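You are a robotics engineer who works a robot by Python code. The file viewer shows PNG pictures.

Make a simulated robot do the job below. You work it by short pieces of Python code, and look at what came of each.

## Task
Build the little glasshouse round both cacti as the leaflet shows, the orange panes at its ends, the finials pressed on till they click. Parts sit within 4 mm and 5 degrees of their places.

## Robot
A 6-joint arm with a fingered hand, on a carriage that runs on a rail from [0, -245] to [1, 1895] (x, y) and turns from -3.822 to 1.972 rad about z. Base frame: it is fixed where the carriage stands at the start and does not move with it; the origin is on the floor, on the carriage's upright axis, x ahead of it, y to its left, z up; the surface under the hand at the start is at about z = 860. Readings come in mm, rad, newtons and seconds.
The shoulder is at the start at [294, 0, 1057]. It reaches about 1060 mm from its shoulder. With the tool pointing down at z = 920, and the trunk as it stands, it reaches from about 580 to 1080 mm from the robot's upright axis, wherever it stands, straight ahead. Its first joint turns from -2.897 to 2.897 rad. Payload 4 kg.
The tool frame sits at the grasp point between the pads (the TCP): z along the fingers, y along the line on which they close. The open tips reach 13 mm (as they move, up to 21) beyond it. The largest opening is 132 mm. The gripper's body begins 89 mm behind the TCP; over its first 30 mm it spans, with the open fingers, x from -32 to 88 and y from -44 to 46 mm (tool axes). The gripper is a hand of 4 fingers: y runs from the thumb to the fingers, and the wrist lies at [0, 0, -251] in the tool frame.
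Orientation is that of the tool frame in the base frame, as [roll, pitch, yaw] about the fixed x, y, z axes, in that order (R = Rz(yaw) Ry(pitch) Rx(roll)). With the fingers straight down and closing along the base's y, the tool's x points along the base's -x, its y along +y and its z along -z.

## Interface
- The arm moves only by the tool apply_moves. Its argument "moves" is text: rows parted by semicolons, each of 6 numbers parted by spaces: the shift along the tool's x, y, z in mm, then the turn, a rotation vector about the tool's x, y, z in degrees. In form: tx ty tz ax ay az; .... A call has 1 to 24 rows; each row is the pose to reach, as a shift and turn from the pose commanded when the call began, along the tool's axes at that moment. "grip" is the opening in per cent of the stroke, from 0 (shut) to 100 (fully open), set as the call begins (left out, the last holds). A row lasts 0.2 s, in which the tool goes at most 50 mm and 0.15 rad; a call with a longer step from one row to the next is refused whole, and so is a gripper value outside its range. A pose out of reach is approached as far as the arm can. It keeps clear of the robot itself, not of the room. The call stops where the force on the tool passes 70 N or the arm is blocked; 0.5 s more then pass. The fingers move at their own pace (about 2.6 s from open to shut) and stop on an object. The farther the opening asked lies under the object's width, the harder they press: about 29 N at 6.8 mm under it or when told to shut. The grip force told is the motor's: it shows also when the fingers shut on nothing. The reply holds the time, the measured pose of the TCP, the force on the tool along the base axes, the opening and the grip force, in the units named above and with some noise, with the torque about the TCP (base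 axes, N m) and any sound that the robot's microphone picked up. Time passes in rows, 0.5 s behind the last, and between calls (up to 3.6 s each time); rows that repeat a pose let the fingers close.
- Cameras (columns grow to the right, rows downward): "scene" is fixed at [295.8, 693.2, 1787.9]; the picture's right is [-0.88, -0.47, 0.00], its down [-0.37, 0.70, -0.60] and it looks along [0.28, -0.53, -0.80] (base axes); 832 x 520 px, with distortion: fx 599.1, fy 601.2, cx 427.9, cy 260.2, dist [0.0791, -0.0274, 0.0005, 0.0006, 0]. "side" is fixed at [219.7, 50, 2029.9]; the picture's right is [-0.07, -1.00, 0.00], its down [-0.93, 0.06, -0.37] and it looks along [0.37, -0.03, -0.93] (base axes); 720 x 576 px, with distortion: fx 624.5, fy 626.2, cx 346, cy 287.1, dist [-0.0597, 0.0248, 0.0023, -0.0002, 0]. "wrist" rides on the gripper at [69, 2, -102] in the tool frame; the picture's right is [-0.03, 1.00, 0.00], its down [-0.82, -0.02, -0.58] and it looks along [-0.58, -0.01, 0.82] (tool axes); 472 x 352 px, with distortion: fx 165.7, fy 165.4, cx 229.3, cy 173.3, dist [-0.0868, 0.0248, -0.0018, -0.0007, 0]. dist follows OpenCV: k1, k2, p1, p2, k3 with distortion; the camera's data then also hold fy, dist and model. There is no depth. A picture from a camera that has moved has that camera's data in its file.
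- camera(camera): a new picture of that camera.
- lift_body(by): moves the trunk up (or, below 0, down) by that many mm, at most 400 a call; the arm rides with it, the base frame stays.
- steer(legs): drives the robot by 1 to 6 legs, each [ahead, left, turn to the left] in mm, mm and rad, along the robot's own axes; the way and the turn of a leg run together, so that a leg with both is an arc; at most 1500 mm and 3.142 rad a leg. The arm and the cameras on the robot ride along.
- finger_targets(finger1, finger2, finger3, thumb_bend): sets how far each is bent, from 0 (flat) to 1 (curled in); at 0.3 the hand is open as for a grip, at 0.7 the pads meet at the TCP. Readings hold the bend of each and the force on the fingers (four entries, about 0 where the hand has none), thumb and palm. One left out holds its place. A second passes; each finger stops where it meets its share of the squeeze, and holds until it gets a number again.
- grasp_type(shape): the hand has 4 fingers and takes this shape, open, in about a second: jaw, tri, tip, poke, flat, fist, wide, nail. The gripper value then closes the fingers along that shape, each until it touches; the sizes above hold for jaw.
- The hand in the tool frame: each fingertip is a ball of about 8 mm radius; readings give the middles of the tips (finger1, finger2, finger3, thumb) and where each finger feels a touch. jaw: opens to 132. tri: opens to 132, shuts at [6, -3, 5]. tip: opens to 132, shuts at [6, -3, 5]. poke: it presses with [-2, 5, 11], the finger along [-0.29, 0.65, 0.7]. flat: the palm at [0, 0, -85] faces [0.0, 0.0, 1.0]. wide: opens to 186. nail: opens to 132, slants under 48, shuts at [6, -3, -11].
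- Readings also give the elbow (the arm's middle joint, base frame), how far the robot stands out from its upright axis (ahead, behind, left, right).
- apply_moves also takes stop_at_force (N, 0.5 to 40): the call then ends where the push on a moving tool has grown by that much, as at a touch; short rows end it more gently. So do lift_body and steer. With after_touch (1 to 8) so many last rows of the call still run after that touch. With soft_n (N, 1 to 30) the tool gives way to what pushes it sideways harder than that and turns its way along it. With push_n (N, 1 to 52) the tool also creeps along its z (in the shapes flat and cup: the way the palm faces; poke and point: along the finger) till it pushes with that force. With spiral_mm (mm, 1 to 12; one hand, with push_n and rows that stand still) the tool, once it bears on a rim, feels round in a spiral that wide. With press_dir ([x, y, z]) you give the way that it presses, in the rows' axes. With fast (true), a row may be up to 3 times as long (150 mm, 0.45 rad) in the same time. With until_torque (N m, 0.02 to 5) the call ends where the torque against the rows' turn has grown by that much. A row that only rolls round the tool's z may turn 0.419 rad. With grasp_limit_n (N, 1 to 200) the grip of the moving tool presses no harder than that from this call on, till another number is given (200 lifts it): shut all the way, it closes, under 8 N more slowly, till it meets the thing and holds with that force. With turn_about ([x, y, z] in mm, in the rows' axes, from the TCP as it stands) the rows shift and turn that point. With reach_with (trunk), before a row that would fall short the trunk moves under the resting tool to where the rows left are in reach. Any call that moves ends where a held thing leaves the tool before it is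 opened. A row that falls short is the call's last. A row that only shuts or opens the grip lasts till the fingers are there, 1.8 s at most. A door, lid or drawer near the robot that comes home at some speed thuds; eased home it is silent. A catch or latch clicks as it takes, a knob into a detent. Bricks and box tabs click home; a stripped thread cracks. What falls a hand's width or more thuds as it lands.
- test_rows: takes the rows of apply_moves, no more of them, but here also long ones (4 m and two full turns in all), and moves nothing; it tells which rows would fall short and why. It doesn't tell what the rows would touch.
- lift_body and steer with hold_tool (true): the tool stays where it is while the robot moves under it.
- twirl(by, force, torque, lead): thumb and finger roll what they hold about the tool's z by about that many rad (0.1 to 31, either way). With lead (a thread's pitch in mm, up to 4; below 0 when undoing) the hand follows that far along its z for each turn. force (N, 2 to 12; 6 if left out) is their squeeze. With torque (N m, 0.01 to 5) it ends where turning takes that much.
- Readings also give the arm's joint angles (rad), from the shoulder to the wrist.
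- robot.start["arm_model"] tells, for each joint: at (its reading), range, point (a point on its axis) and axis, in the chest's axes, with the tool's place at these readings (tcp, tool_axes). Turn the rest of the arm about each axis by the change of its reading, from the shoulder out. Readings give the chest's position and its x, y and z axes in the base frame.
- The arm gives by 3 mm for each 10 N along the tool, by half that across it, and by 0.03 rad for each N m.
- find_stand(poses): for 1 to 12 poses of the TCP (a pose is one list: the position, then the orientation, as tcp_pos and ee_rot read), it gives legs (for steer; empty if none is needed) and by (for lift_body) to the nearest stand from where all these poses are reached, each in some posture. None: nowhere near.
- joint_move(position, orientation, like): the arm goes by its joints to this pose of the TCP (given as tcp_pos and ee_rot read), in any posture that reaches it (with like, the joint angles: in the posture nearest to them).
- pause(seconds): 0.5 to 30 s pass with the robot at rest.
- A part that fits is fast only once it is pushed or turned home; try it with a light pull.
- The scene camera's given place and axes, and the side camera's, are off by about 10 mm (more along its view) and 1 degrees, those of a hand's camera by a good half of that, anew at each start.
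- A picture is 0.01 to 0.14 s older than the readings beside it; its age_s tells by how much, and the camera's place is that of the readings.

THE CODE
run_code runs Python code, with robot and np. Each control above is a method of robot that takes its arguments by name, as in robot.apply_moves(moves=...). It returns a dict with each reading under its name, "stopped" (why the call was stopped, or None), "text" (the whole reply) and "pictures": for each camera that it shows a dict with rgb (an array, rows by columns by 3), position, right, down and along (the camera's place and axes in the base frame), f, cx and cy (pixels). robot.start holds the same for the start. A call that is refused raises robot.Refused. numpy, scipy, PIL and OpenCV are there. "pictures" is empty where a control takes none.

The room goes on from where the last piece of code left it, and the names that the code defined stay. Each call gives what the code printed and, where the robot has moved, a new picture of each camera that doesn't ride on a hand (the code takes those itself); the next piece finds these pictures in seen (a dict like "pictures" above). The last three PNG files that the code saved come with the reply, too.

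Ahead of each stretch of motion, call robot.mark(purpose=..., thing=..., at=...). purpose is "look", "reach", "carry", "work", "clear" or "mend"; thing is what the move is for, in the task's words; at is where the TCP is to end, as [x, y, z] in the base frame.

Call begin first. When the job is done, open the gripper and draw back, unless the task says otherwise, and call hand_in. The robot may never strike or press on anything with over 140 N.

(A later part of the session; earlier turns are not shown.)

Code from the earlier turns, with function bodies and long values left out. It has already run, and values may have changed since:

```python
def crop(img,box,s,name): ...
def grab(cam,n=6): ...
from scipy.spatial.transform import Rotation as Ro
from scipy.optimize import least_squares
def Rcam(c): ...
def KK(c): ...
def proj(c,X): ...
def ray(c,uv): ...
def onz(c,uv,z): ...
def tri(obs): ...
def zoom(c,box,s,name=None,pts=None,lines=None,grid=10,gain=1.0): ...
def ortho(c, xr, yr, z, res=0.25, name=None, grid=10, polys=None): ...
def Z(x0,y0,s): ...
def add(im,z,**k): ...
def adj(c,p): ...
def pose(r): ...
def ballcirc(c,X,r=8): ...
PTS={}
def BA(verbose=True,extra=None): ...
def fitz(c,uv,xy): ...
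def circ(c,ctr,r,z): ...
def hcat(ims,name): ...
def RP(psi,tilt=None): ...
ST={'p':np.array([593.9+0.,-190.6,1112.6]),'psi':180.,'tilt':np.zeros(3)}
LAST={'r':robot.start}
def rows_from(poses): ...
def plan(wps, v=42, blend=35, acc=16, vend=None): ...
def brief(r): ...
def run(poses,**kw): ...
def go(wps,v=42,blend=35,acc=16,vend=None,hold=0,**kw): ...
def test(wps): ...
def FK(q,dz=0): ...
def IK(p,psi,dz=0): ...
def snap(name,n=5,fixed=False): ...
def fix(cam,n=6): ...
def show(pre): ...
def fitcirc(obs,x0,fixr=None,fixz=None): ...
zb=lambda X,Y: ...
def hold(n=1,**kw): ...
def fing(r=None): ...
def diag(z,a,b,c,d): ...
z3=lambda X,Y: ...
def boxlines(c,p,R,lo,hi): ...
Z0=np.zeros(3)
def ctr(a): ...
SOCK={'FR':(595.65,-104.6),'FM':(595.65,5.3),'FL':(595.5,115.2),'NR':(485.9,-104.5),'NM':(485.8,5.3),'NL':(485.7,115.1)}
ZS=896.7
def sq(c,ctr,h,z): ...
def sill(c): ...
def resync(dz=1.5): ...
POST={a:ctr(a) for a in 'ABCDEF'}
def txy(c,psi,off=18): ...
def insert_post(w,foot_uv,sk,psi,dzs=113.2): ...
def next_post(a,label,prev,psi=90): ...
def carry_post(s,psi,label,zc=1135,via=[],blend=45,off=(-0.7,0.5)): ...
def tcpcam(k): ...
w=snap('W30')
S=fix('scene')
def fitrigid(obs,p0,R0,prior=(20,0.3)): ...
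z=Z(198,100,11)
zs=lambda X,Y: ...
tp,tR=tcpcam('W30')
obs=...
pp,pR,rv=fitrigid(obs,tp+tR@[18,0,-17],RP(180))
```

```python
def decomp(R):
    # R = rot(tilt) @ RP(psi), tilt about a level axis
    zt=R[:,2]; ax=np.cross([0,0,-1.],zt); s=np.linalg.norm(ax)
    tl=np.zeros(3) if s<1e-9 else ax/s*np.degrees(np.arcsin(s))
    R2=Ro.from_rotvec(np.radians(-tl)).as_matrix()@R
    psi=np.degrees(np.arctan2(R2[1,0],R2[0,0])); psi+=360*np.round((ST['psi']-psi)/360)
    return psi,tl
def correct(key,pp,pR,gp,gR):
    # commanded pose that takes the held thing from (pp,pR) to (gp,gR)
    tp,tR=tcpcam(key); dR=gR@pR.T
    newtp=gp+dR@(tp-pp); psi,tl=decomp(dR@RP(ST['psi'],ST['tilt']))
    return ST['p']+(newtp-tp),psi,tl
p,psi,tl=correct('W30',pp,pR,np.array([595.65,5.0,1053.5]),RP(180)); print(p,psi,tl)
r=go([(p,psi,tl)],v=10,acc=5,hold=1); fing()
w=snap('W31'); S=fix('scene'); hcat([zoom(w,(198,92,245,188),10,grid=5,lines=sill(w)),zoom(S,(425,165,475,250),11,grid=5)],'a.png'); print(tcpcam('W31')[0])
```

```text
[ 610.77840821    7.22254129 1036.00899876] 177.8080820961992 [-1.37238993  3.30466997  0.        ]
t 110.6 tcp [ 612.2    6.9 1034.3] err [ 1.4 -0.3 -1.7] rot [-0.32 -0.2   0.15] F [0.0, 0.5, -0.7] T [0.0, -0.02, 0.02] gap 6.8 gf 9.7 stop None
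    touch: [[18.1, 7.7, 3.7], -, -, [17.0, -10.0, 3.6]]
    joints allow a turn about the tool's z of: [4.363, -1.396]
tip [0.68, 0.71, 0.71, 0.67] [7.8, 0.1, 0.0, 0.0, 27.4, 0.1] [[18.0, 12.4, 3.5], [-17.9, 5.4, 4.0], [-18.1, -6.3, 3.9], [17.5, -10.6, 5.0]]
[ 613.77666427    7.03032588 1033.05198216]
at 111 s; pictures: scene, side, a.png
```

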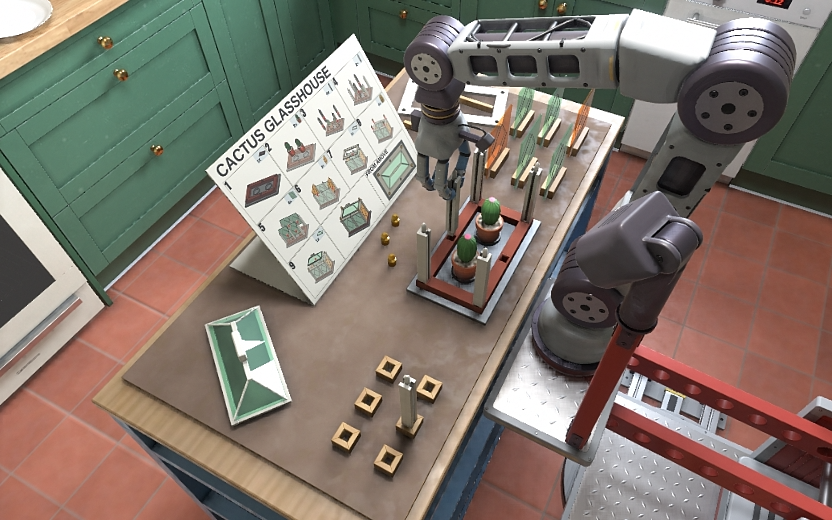

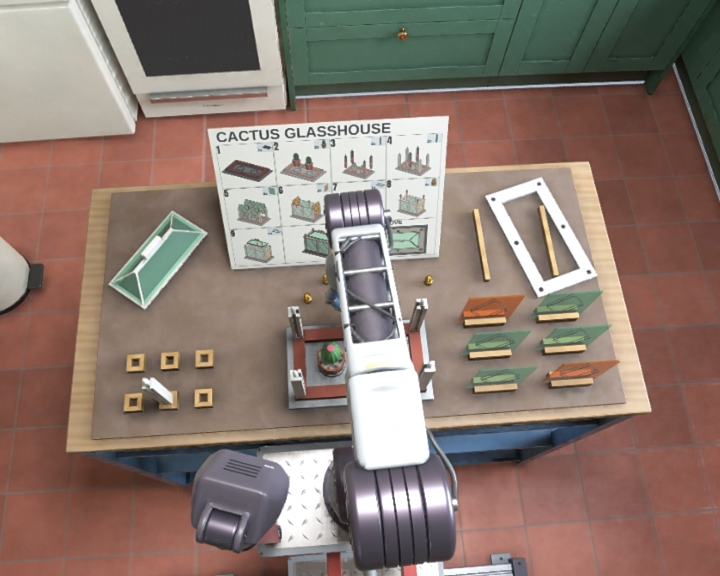

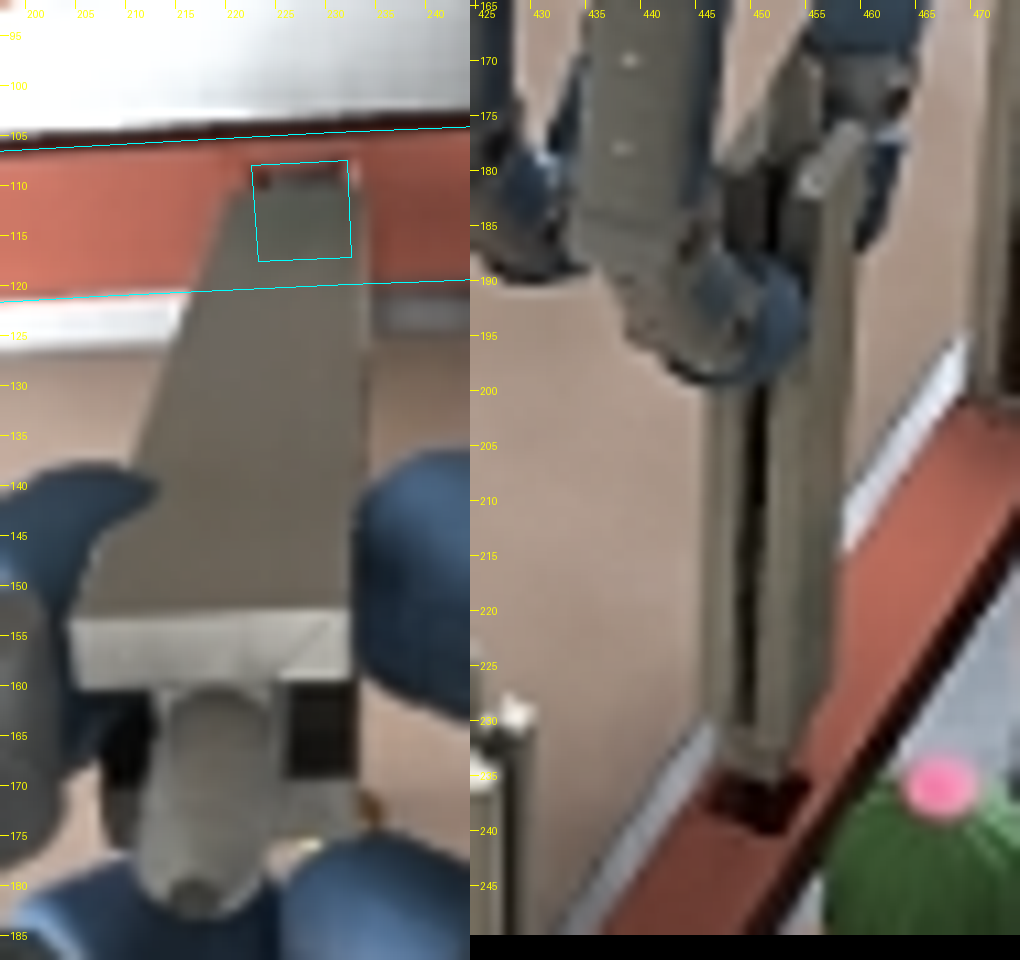

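```python
foot=onz(w,[[226.6,110.4]],921.3)[0]+[9,0,0]; print(foot)
sk=np.array([595.9,5.0]); d=sk-foot[:2]; print(d)
tg=ST['p']+[d[0],d[1],0]
r=go([((tg[0],tg[1],1032),None),((tg[0],tg[1],1006),None)],v=4,blend=2,stop_at_force=4); fing()
w=snap('W32'); S=fix('scene'); hcat([zoom(w,(198,92,245,188),10,grid=5),zoom(S,(425,165,475,250),11,grid=5)],'a.png'); print(tcpcam('W32')[0])
```

```text
[596.32088447   5.2713432  921.3       ]
[-0.42088447 -0.2713432 ]
t 112.9 tcp [ 612.4    5.7 1008.9] err [ 2.  -1.3  2.9] rot [-0.2  -0.21  0.15] F [0.2, -0.4, 0.2] T [0.01, -0.02, 0.0] gap 6.5 gf 11.9 stop stopped in row 8: the force on the tool changed by as much as was asked; the commanded pose now lies on the row's line, as far along as the tool got
    touch: [[19.5, 7.0, 4.0], -, -, [17.9, -8.9, 4.2]]
    joints allow a turn about the tool's z of: [4.363, -1.396]
    stopped in row 8: the force on the tool changed by as much as was asked; the commanded pose now lies on the row's line, as far along as the tool got
tip [0.68, 0.71, 0.71, 0.67] [10.6, 0.0, 0.0, 0.1, 29.4, 0.0] [[18.0, 12.4, 3.5], [-17.9, 5.4, 4.0], [-18.1, -6.3, 3.9], [17.2, -10.1, 4.0]]
[ 611.30079332    7.05236575 1007.59102159]
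at 113 s; pictures: scene, side, a.png
```

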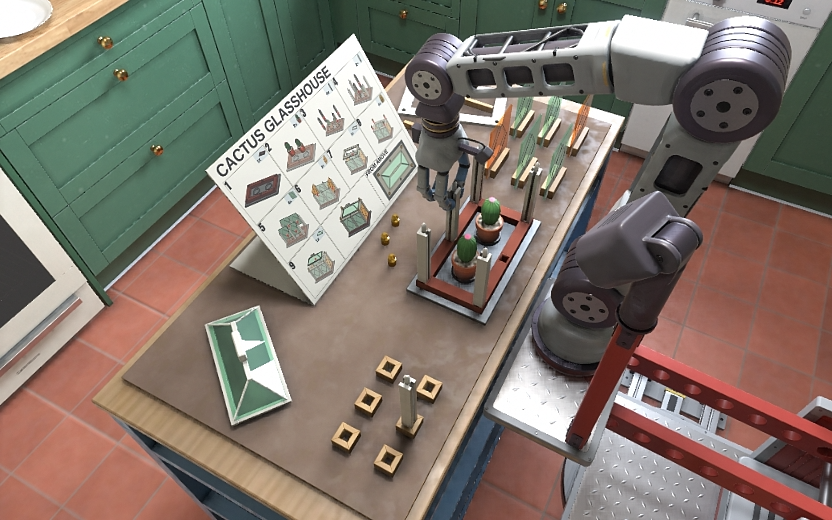

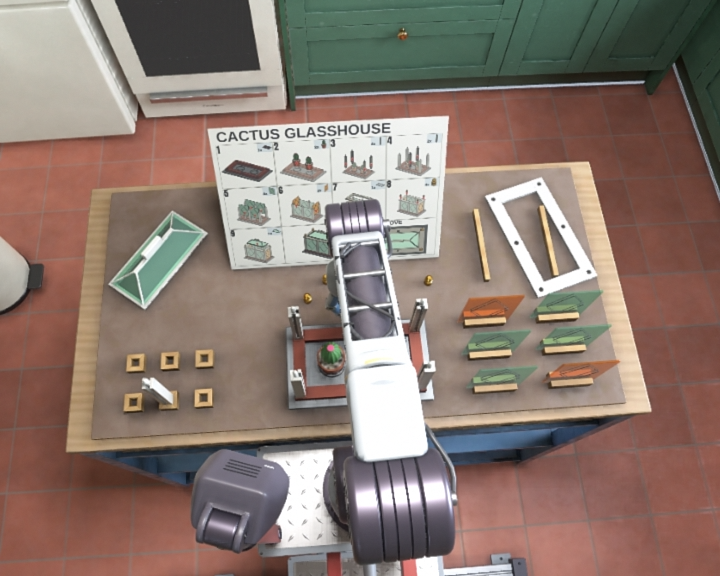

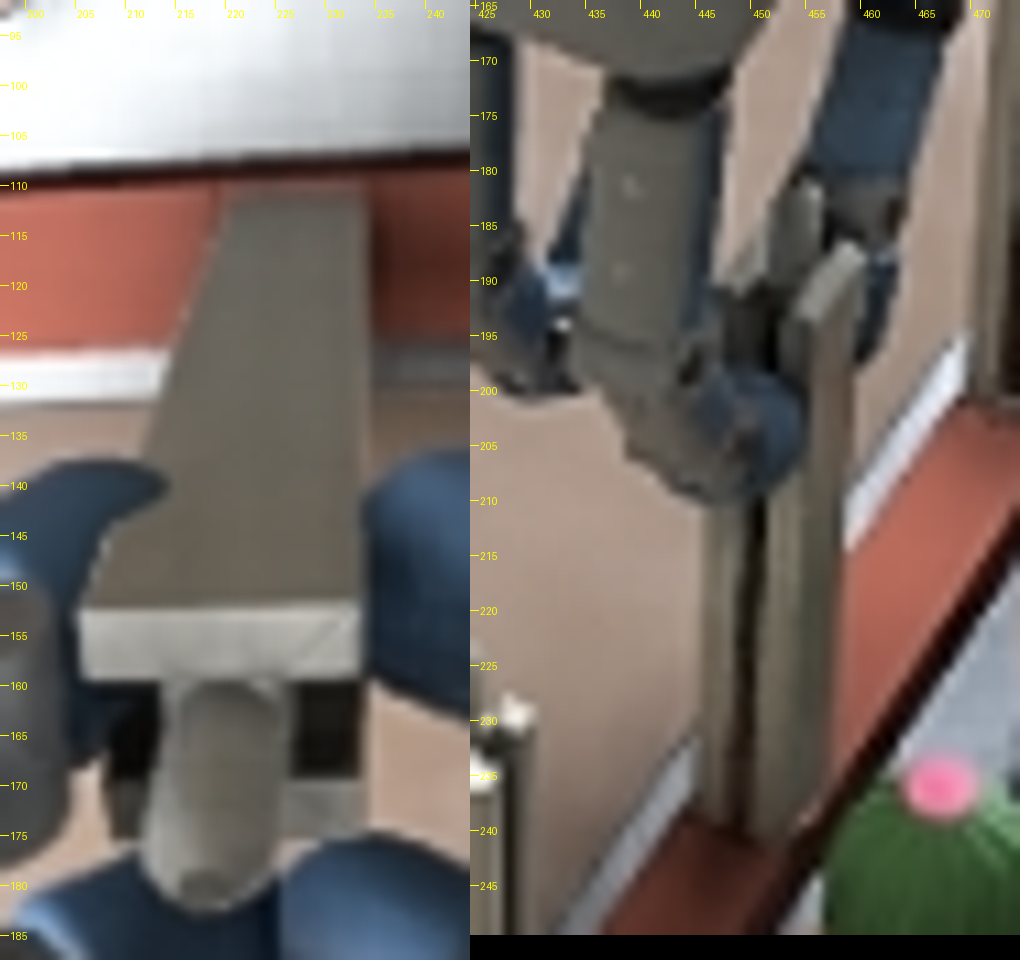

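```python
resync(1.0); p=ST['p'].copy()
robot.mark(purpose='clear',thing='first middle post',at=[p[0],p[1],1095])
r=hold(1,grip=31); fing()
w=snap('W33'); S=fix('scene'); hcat([zoom(w,(178,92,275,188),10,grid=5),zoom(S,(425,165,475,250),11,grid=5)],'a.png')
```

```text
t 115.0 tcp [ 612.4    5.6 1008.8] err [ 2.  -1.4 -1.1] rot [-0.15 -0.21  0.03] F [-0.5, -0.1, -0.1] T [0.0, 0.0, 0.01] gap 42.0 gf 0.0 stop None
    mean force: [-0.07, 0.61, 0.4]
    joints allow a turn about the tool's z of: [4.363, -1.396]
tip [0.58, 0.58, 0.58, 0.57] [0.0, 0.0, 0.1, 0.0, 0.1, 0.0] [[18.2, 29.6, 5.1], [-18.1, 27.7, 4.5], [-18.3, -28.6, 5.3], [18.4, -29.5, 5.4]]
at 115 s; pictures: scene, side, a.png
```

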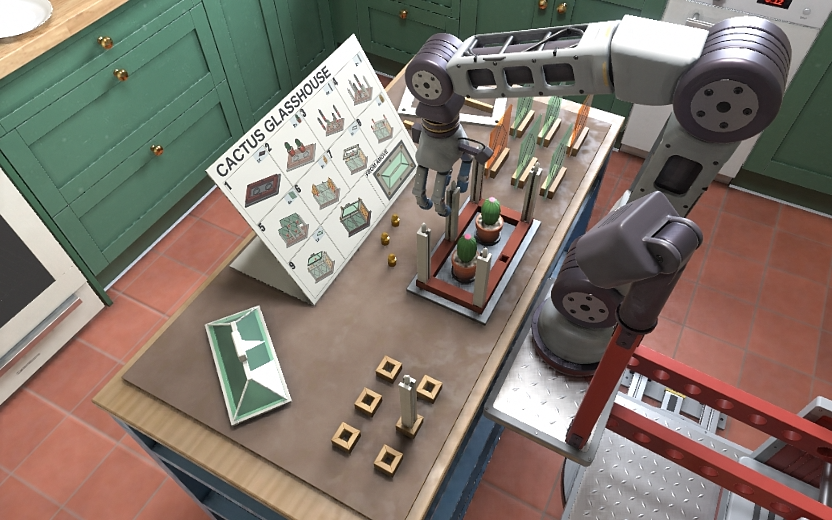

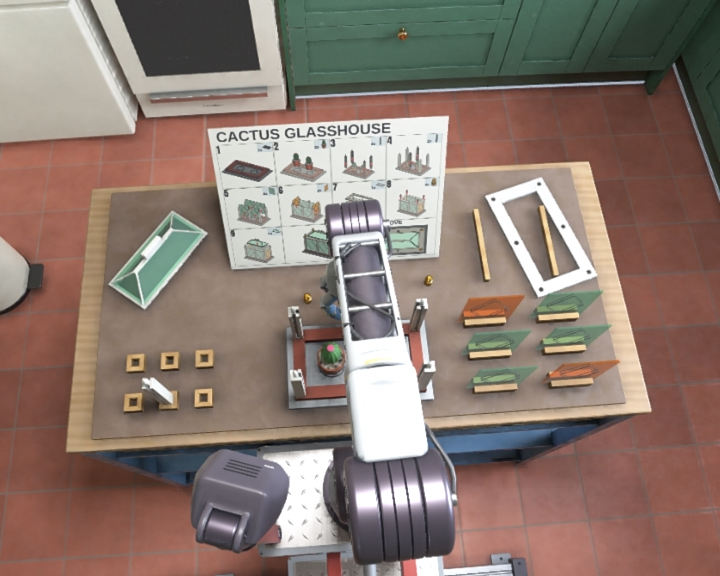

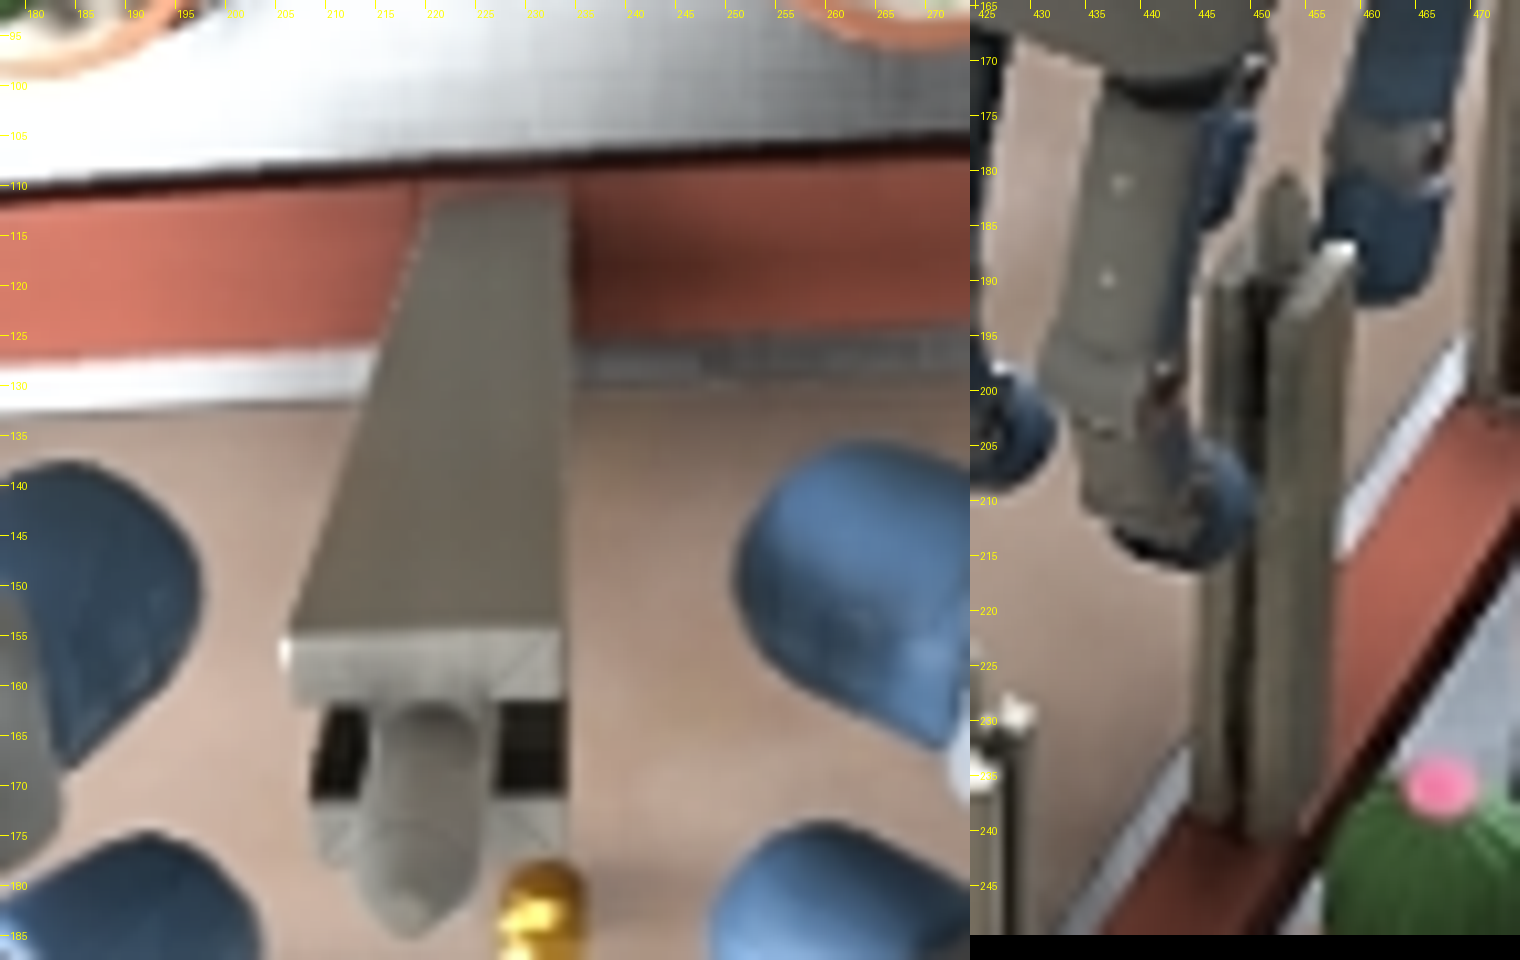

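```python
t=txy(POST['E'],180)
robot.mark(purpose='reach',thing='second middle post',at=[t[0],t[1],1001]); t=t+[-1.4,1.0]
r=go([((p[0],p[1],1100),ST['psi']),((t[0],t[1],1100),180,Z0),((t[0],t[1],1002),180,Z0)],v=44,blend=28,vend=9)
w=snap('W34'); zoom(w,(140,60,320,280),5,'a.png',pts=proj(w,[PTS[n] for n in PTS if n[0] in 'E'])); print(tcpcam('W34')[0])
```

```text
t 118.6 tcp [508.1 360.2 999.7] err [ 0.9 -0.6 -2.3] rot [ 0.26  0.06 -0.21] F [0.0, -0.1, -0.3] T [0.0, 0.01, 0.01] gap 40.9 gf 0.0 stop None
    joints allow a turn about the tool's z of: [3.491, -2.443]
[510.00929987 361.77927524 999.46521459]
at 119 s; pictures: scene, side, a.png
```

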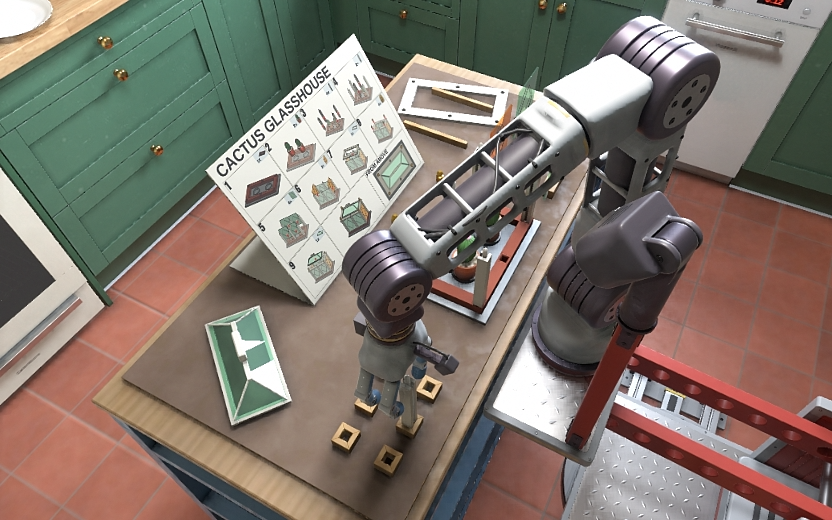

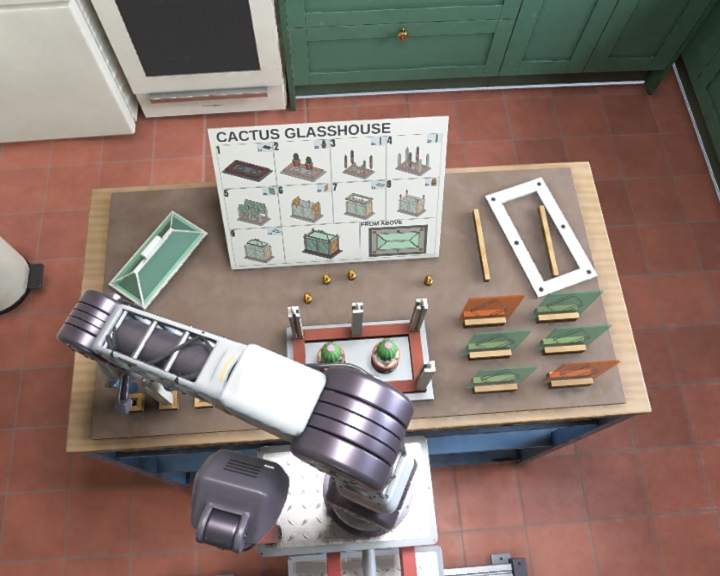

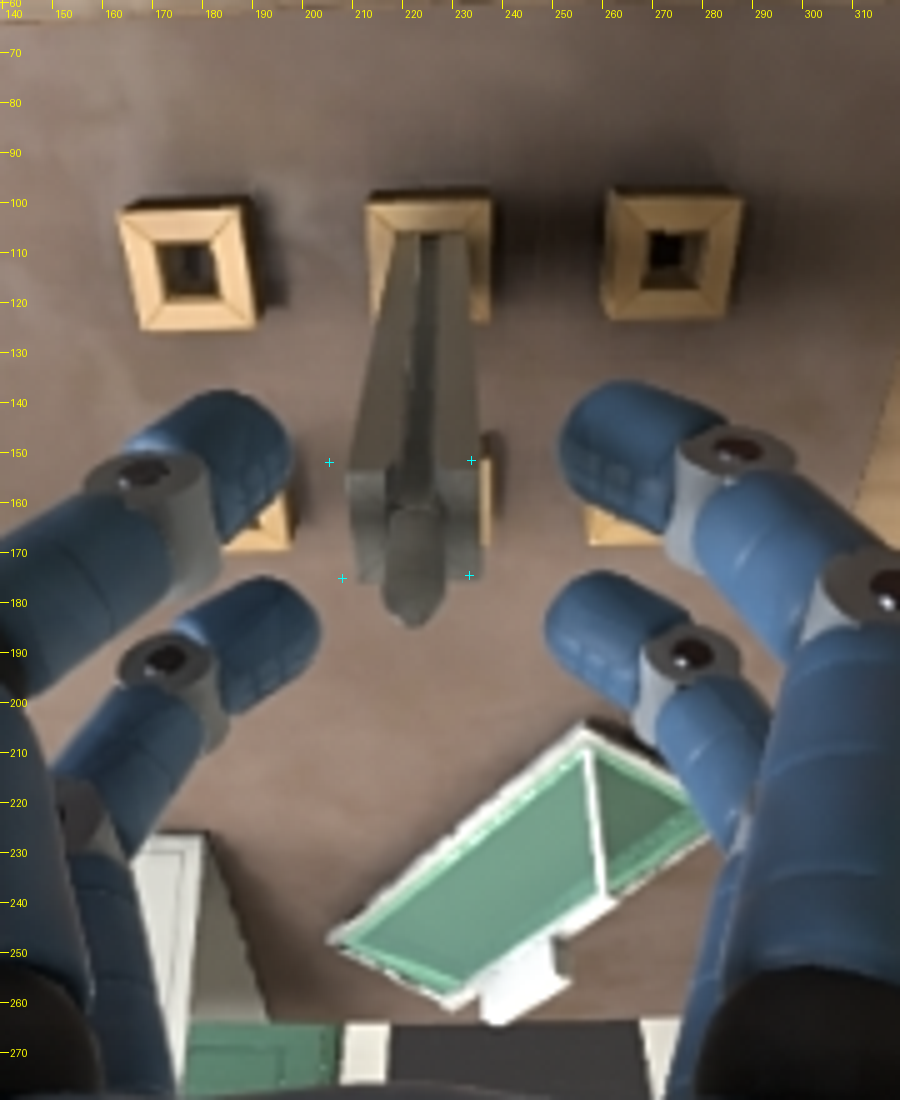

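```python
r=carry_post('NM',90,'second middle post',zc=1140,via=[((549,165,1143),115),((541,52,1143),95)],blend=[45,40,35,35],off=(-1.6,0.8))
w=snap('W35'); hcat([zoom(w,(180,75,270,200),7),zoom(w,(205,88,250,128),18,lines=sill(w),grid=5)],'a.png'); print(tcpcam('W35')[0])
```

```text
t 121.2 tcp [ 508.1  360.1 1000.1] err [ 0.9 -0.7 -1.9] rot [ 0.26  0.06 -0.21] F [-0.7, 0.0, 0.9] T [-0.03, 0.01, 0.0] gap 7.7 gf 19.7 stop None
    mean force: [0.06, -0.11, 0.21]
    touch: [[17.9, 10.0, 4.9], -, -, [18.1, -8.0, 4.9]]
    joints allow a turn about the tool's z of: [3.491, -2.443]
tip [0.66, 0.72, 0.71, 0.66] [18.5, 0.0, 0.1, 0.1, 18.4, 0.0] [[17.3, 14.5, 4.9], [-17.9, 4.4, 5.4], [-17.5, -5.3, 3.7], [18.0, -13.9, 4.9]]
t 126.3 tcp [ 485.3  -12.7 1037.7] err [ 1.1 -0.8 -2.3] rot [-0.06  0.15 -0.16] F [-0.5, 0.0, -0.5] T [0.03, -0.01, 0.0] gap 7.6 gf 20.3 stop None
    touch: [[18.5, 10.3, 4.3], -, -, [17.9, -7.6, 4.6]]
    joints allow a turn about the tool's z of: [2.967, -2.793]
tip [0.66, 0.72, 0.71, 0.66] [18.1, 0.1, 0.1, 0.1, 18.2, 0.0] [[17.3, 14.5, 4.9], [-17.9, 4.4, 5.4], [-17.5, -5.3, 3.7], [18.0, -13.9, 4.9]]
[ 485.80119544  -13.30892528 1037.08315075]
at 126 s; pictures: scene, side, a.png
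```

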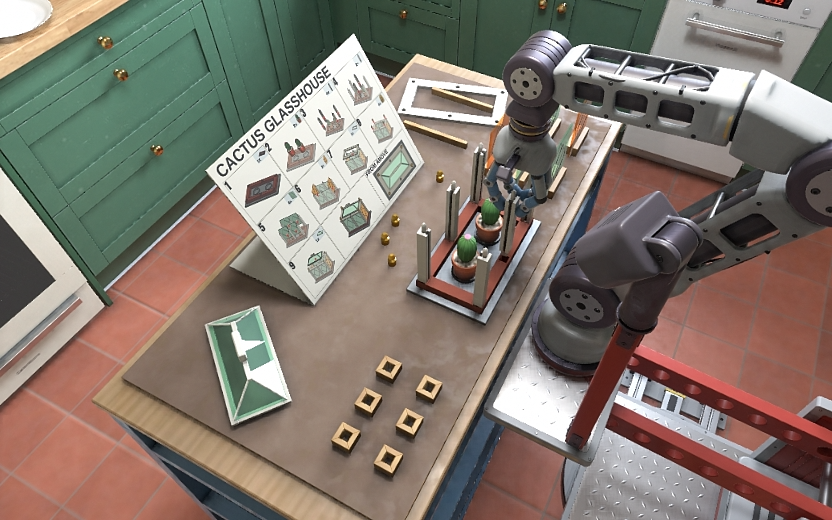

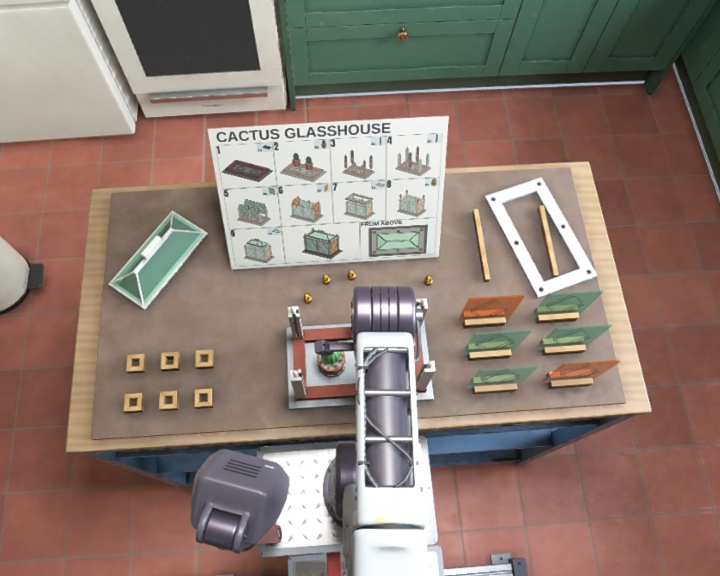

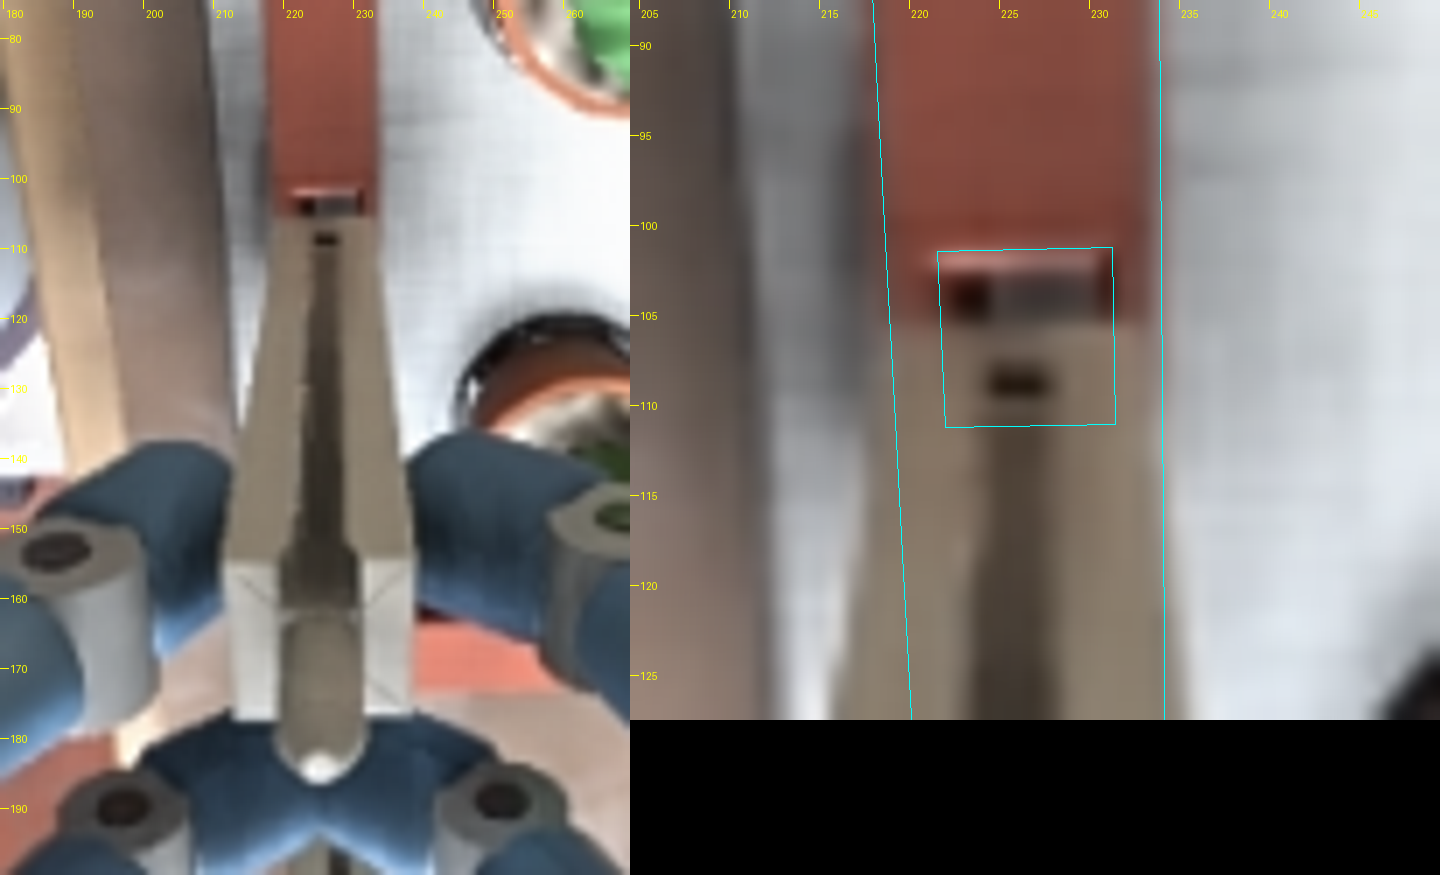

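```python
sk=onz(w,[[225.9,99.1]],ZS)[0]+[0,-11,0]
r=insert_post(w,(226.1,105.9),sk,90,112.8)
w=snap('W36'); zoom(w,(180,75,270,200),7,'a.png')
```

```text
foot [485.82148013   3.65165871 924.9       ] socket [485.11915134   4.42876759 896.7       ] d [-0.70232879  0.77710888]
t 128.8 tcp [ 484.2  -12.  1010. ] err [ 0.7 -0.9  3. ] rot [ 0.06  0.03 -0.16] F [-0.2, -0.5, 1.6] T [0.05, 0.01, 0.0] gap 7.7 gf 20.5 stop stopped in row 9: the force on the tool changed by as much as was asked; the commanded pose now lies on the row's line, as far along as the tool got
    touch: [[17.8, 9.9, 5.1], -, -, [17.7, -8.1, 5.6]]
    joints allow a turn about the tool's z of: [2.967, -2.793]
    stopped in row 9: the force on the tool changed by as much as was asked; the commanded pose now lies on the row's line, as far along as the tool got
tip [0.66, 0.72, 0.71, 0.66] [18.8, 0.1, 0.0, 0.0, 18.9, 0.0] [[17.3, 14.5, 4.9], [-17.9, 4.4, 5.4], [-17.5, -5.3, 3.7], [18.0, -13.9, 4.9]]
at 129 s; pictures: scene, side, a.png
```

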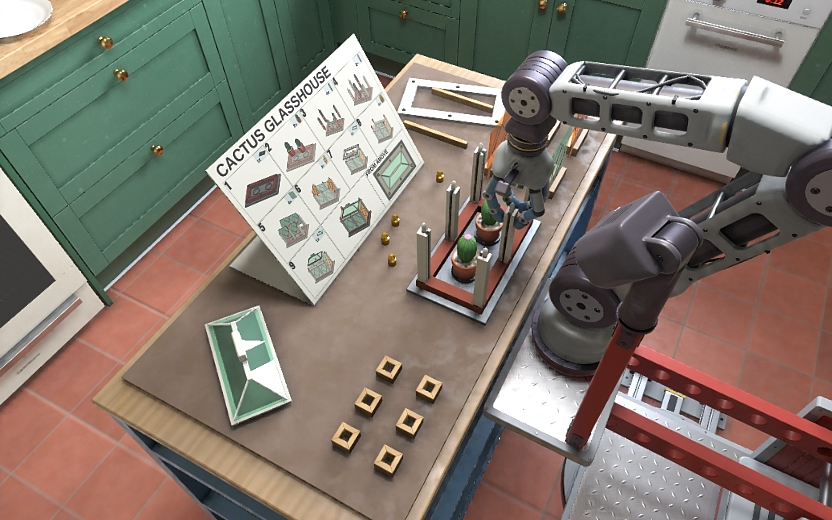

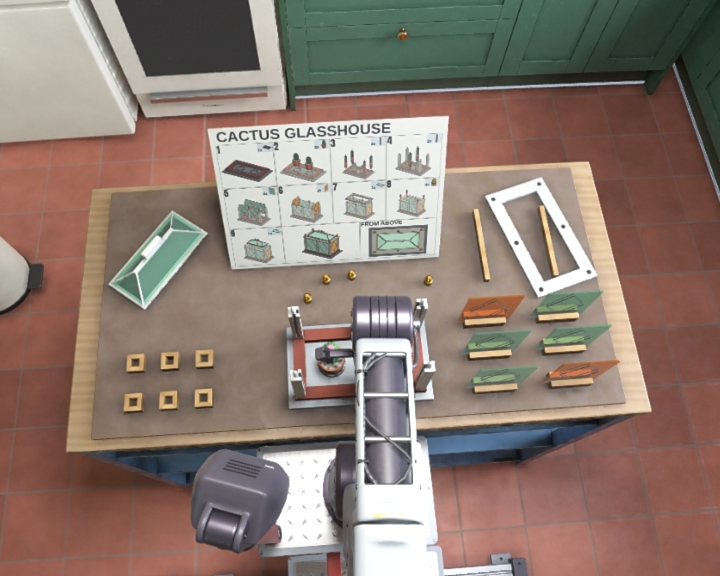

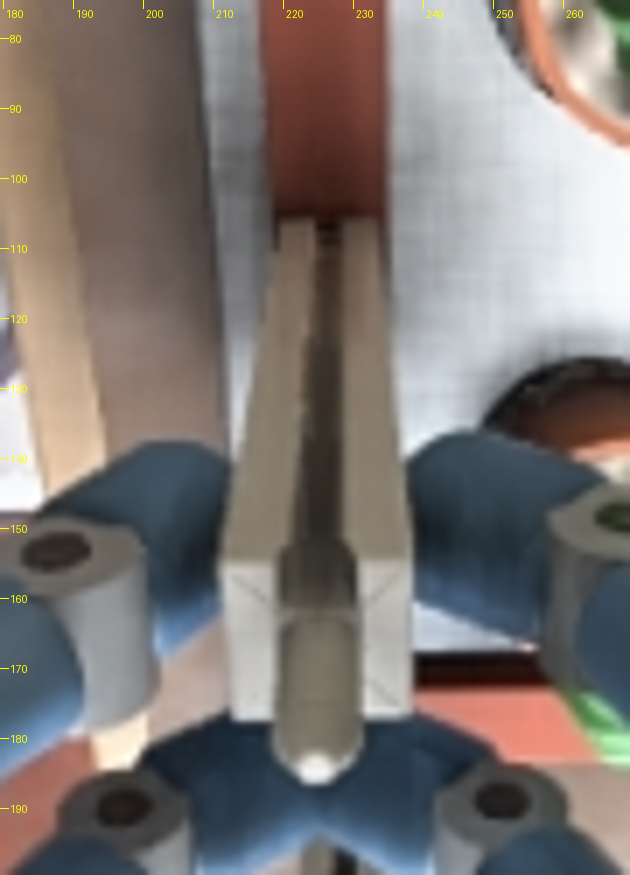

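```python
resync(1.2); p=ST['p'].copy()
robot.mark(purpose='clear',thing='second middle post',at=[490,-50,1110])
r=hold(1,grip=31)
r=go([((p[0],p[1],1095),90),((490,-50,1110),90)],v=40,blend=25)
robot.mark(purpose='reach',thing='first green pane',at=[480.7,-244,982])
r=robot.grasp_type(shape='jaw'); LAST['r']=r; fing()
w=snap('W37'); S=fix('scene',8); D=fix('side',8)
zoom(w,(130,0,400,230),5.5,'a.png',lines=[sq(w,s,9,1026.7) for s in SOCK.values()])
zoom(S,(405,135,555,320),7,'b.png',lines=[sq(S,s,9,1026.7) for s in SOCK.values()])
zoom(D,(275,285,445,410),8,'c.png',lines=[sq(D,s,9,1026.7) for s in SOCK.values()])
```

```text
t 130.4 tcp [ 484.2  -12.  1009.8] err [ 0.7 -0.9 -1.4] rot [-0.06  0.03 -0.16] F [0.0, -0.1, -0.4] T [0.03, -0.05, 0.01] gap 43.1 gf 0.1 stop None
    mean force: [0.01, -0.03, 0.53]
    joints allow a turn about the tool's z of: [2.967, -2.793]
t 132.1 tcp [ 491.5  -50.1 1107.3] err [ 1.5 -0.1 -2.7] rot [ 0.06  0.15 -0.16] F [0.1, 0.1, -1.3] T [0.01, 0.03, 0.0] gap 42.9 gf 0.1 stop None
    joints allow a turn about the tool's z of: [3.142, -2.618]
jaw [0.31, 0.31, 0.31, 0.32] [0.0, 0.1, 0.0, 0.0, 0.0, 0.0] [[18.3, 71.9, 5.2], [-17.8, 73.2, 6.1], [-17.6, -72.4, 6.3], [17.8, -72.9, 6.1]]
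at 133 s; pictures: scene, side, a.png, b.png, c.png
```

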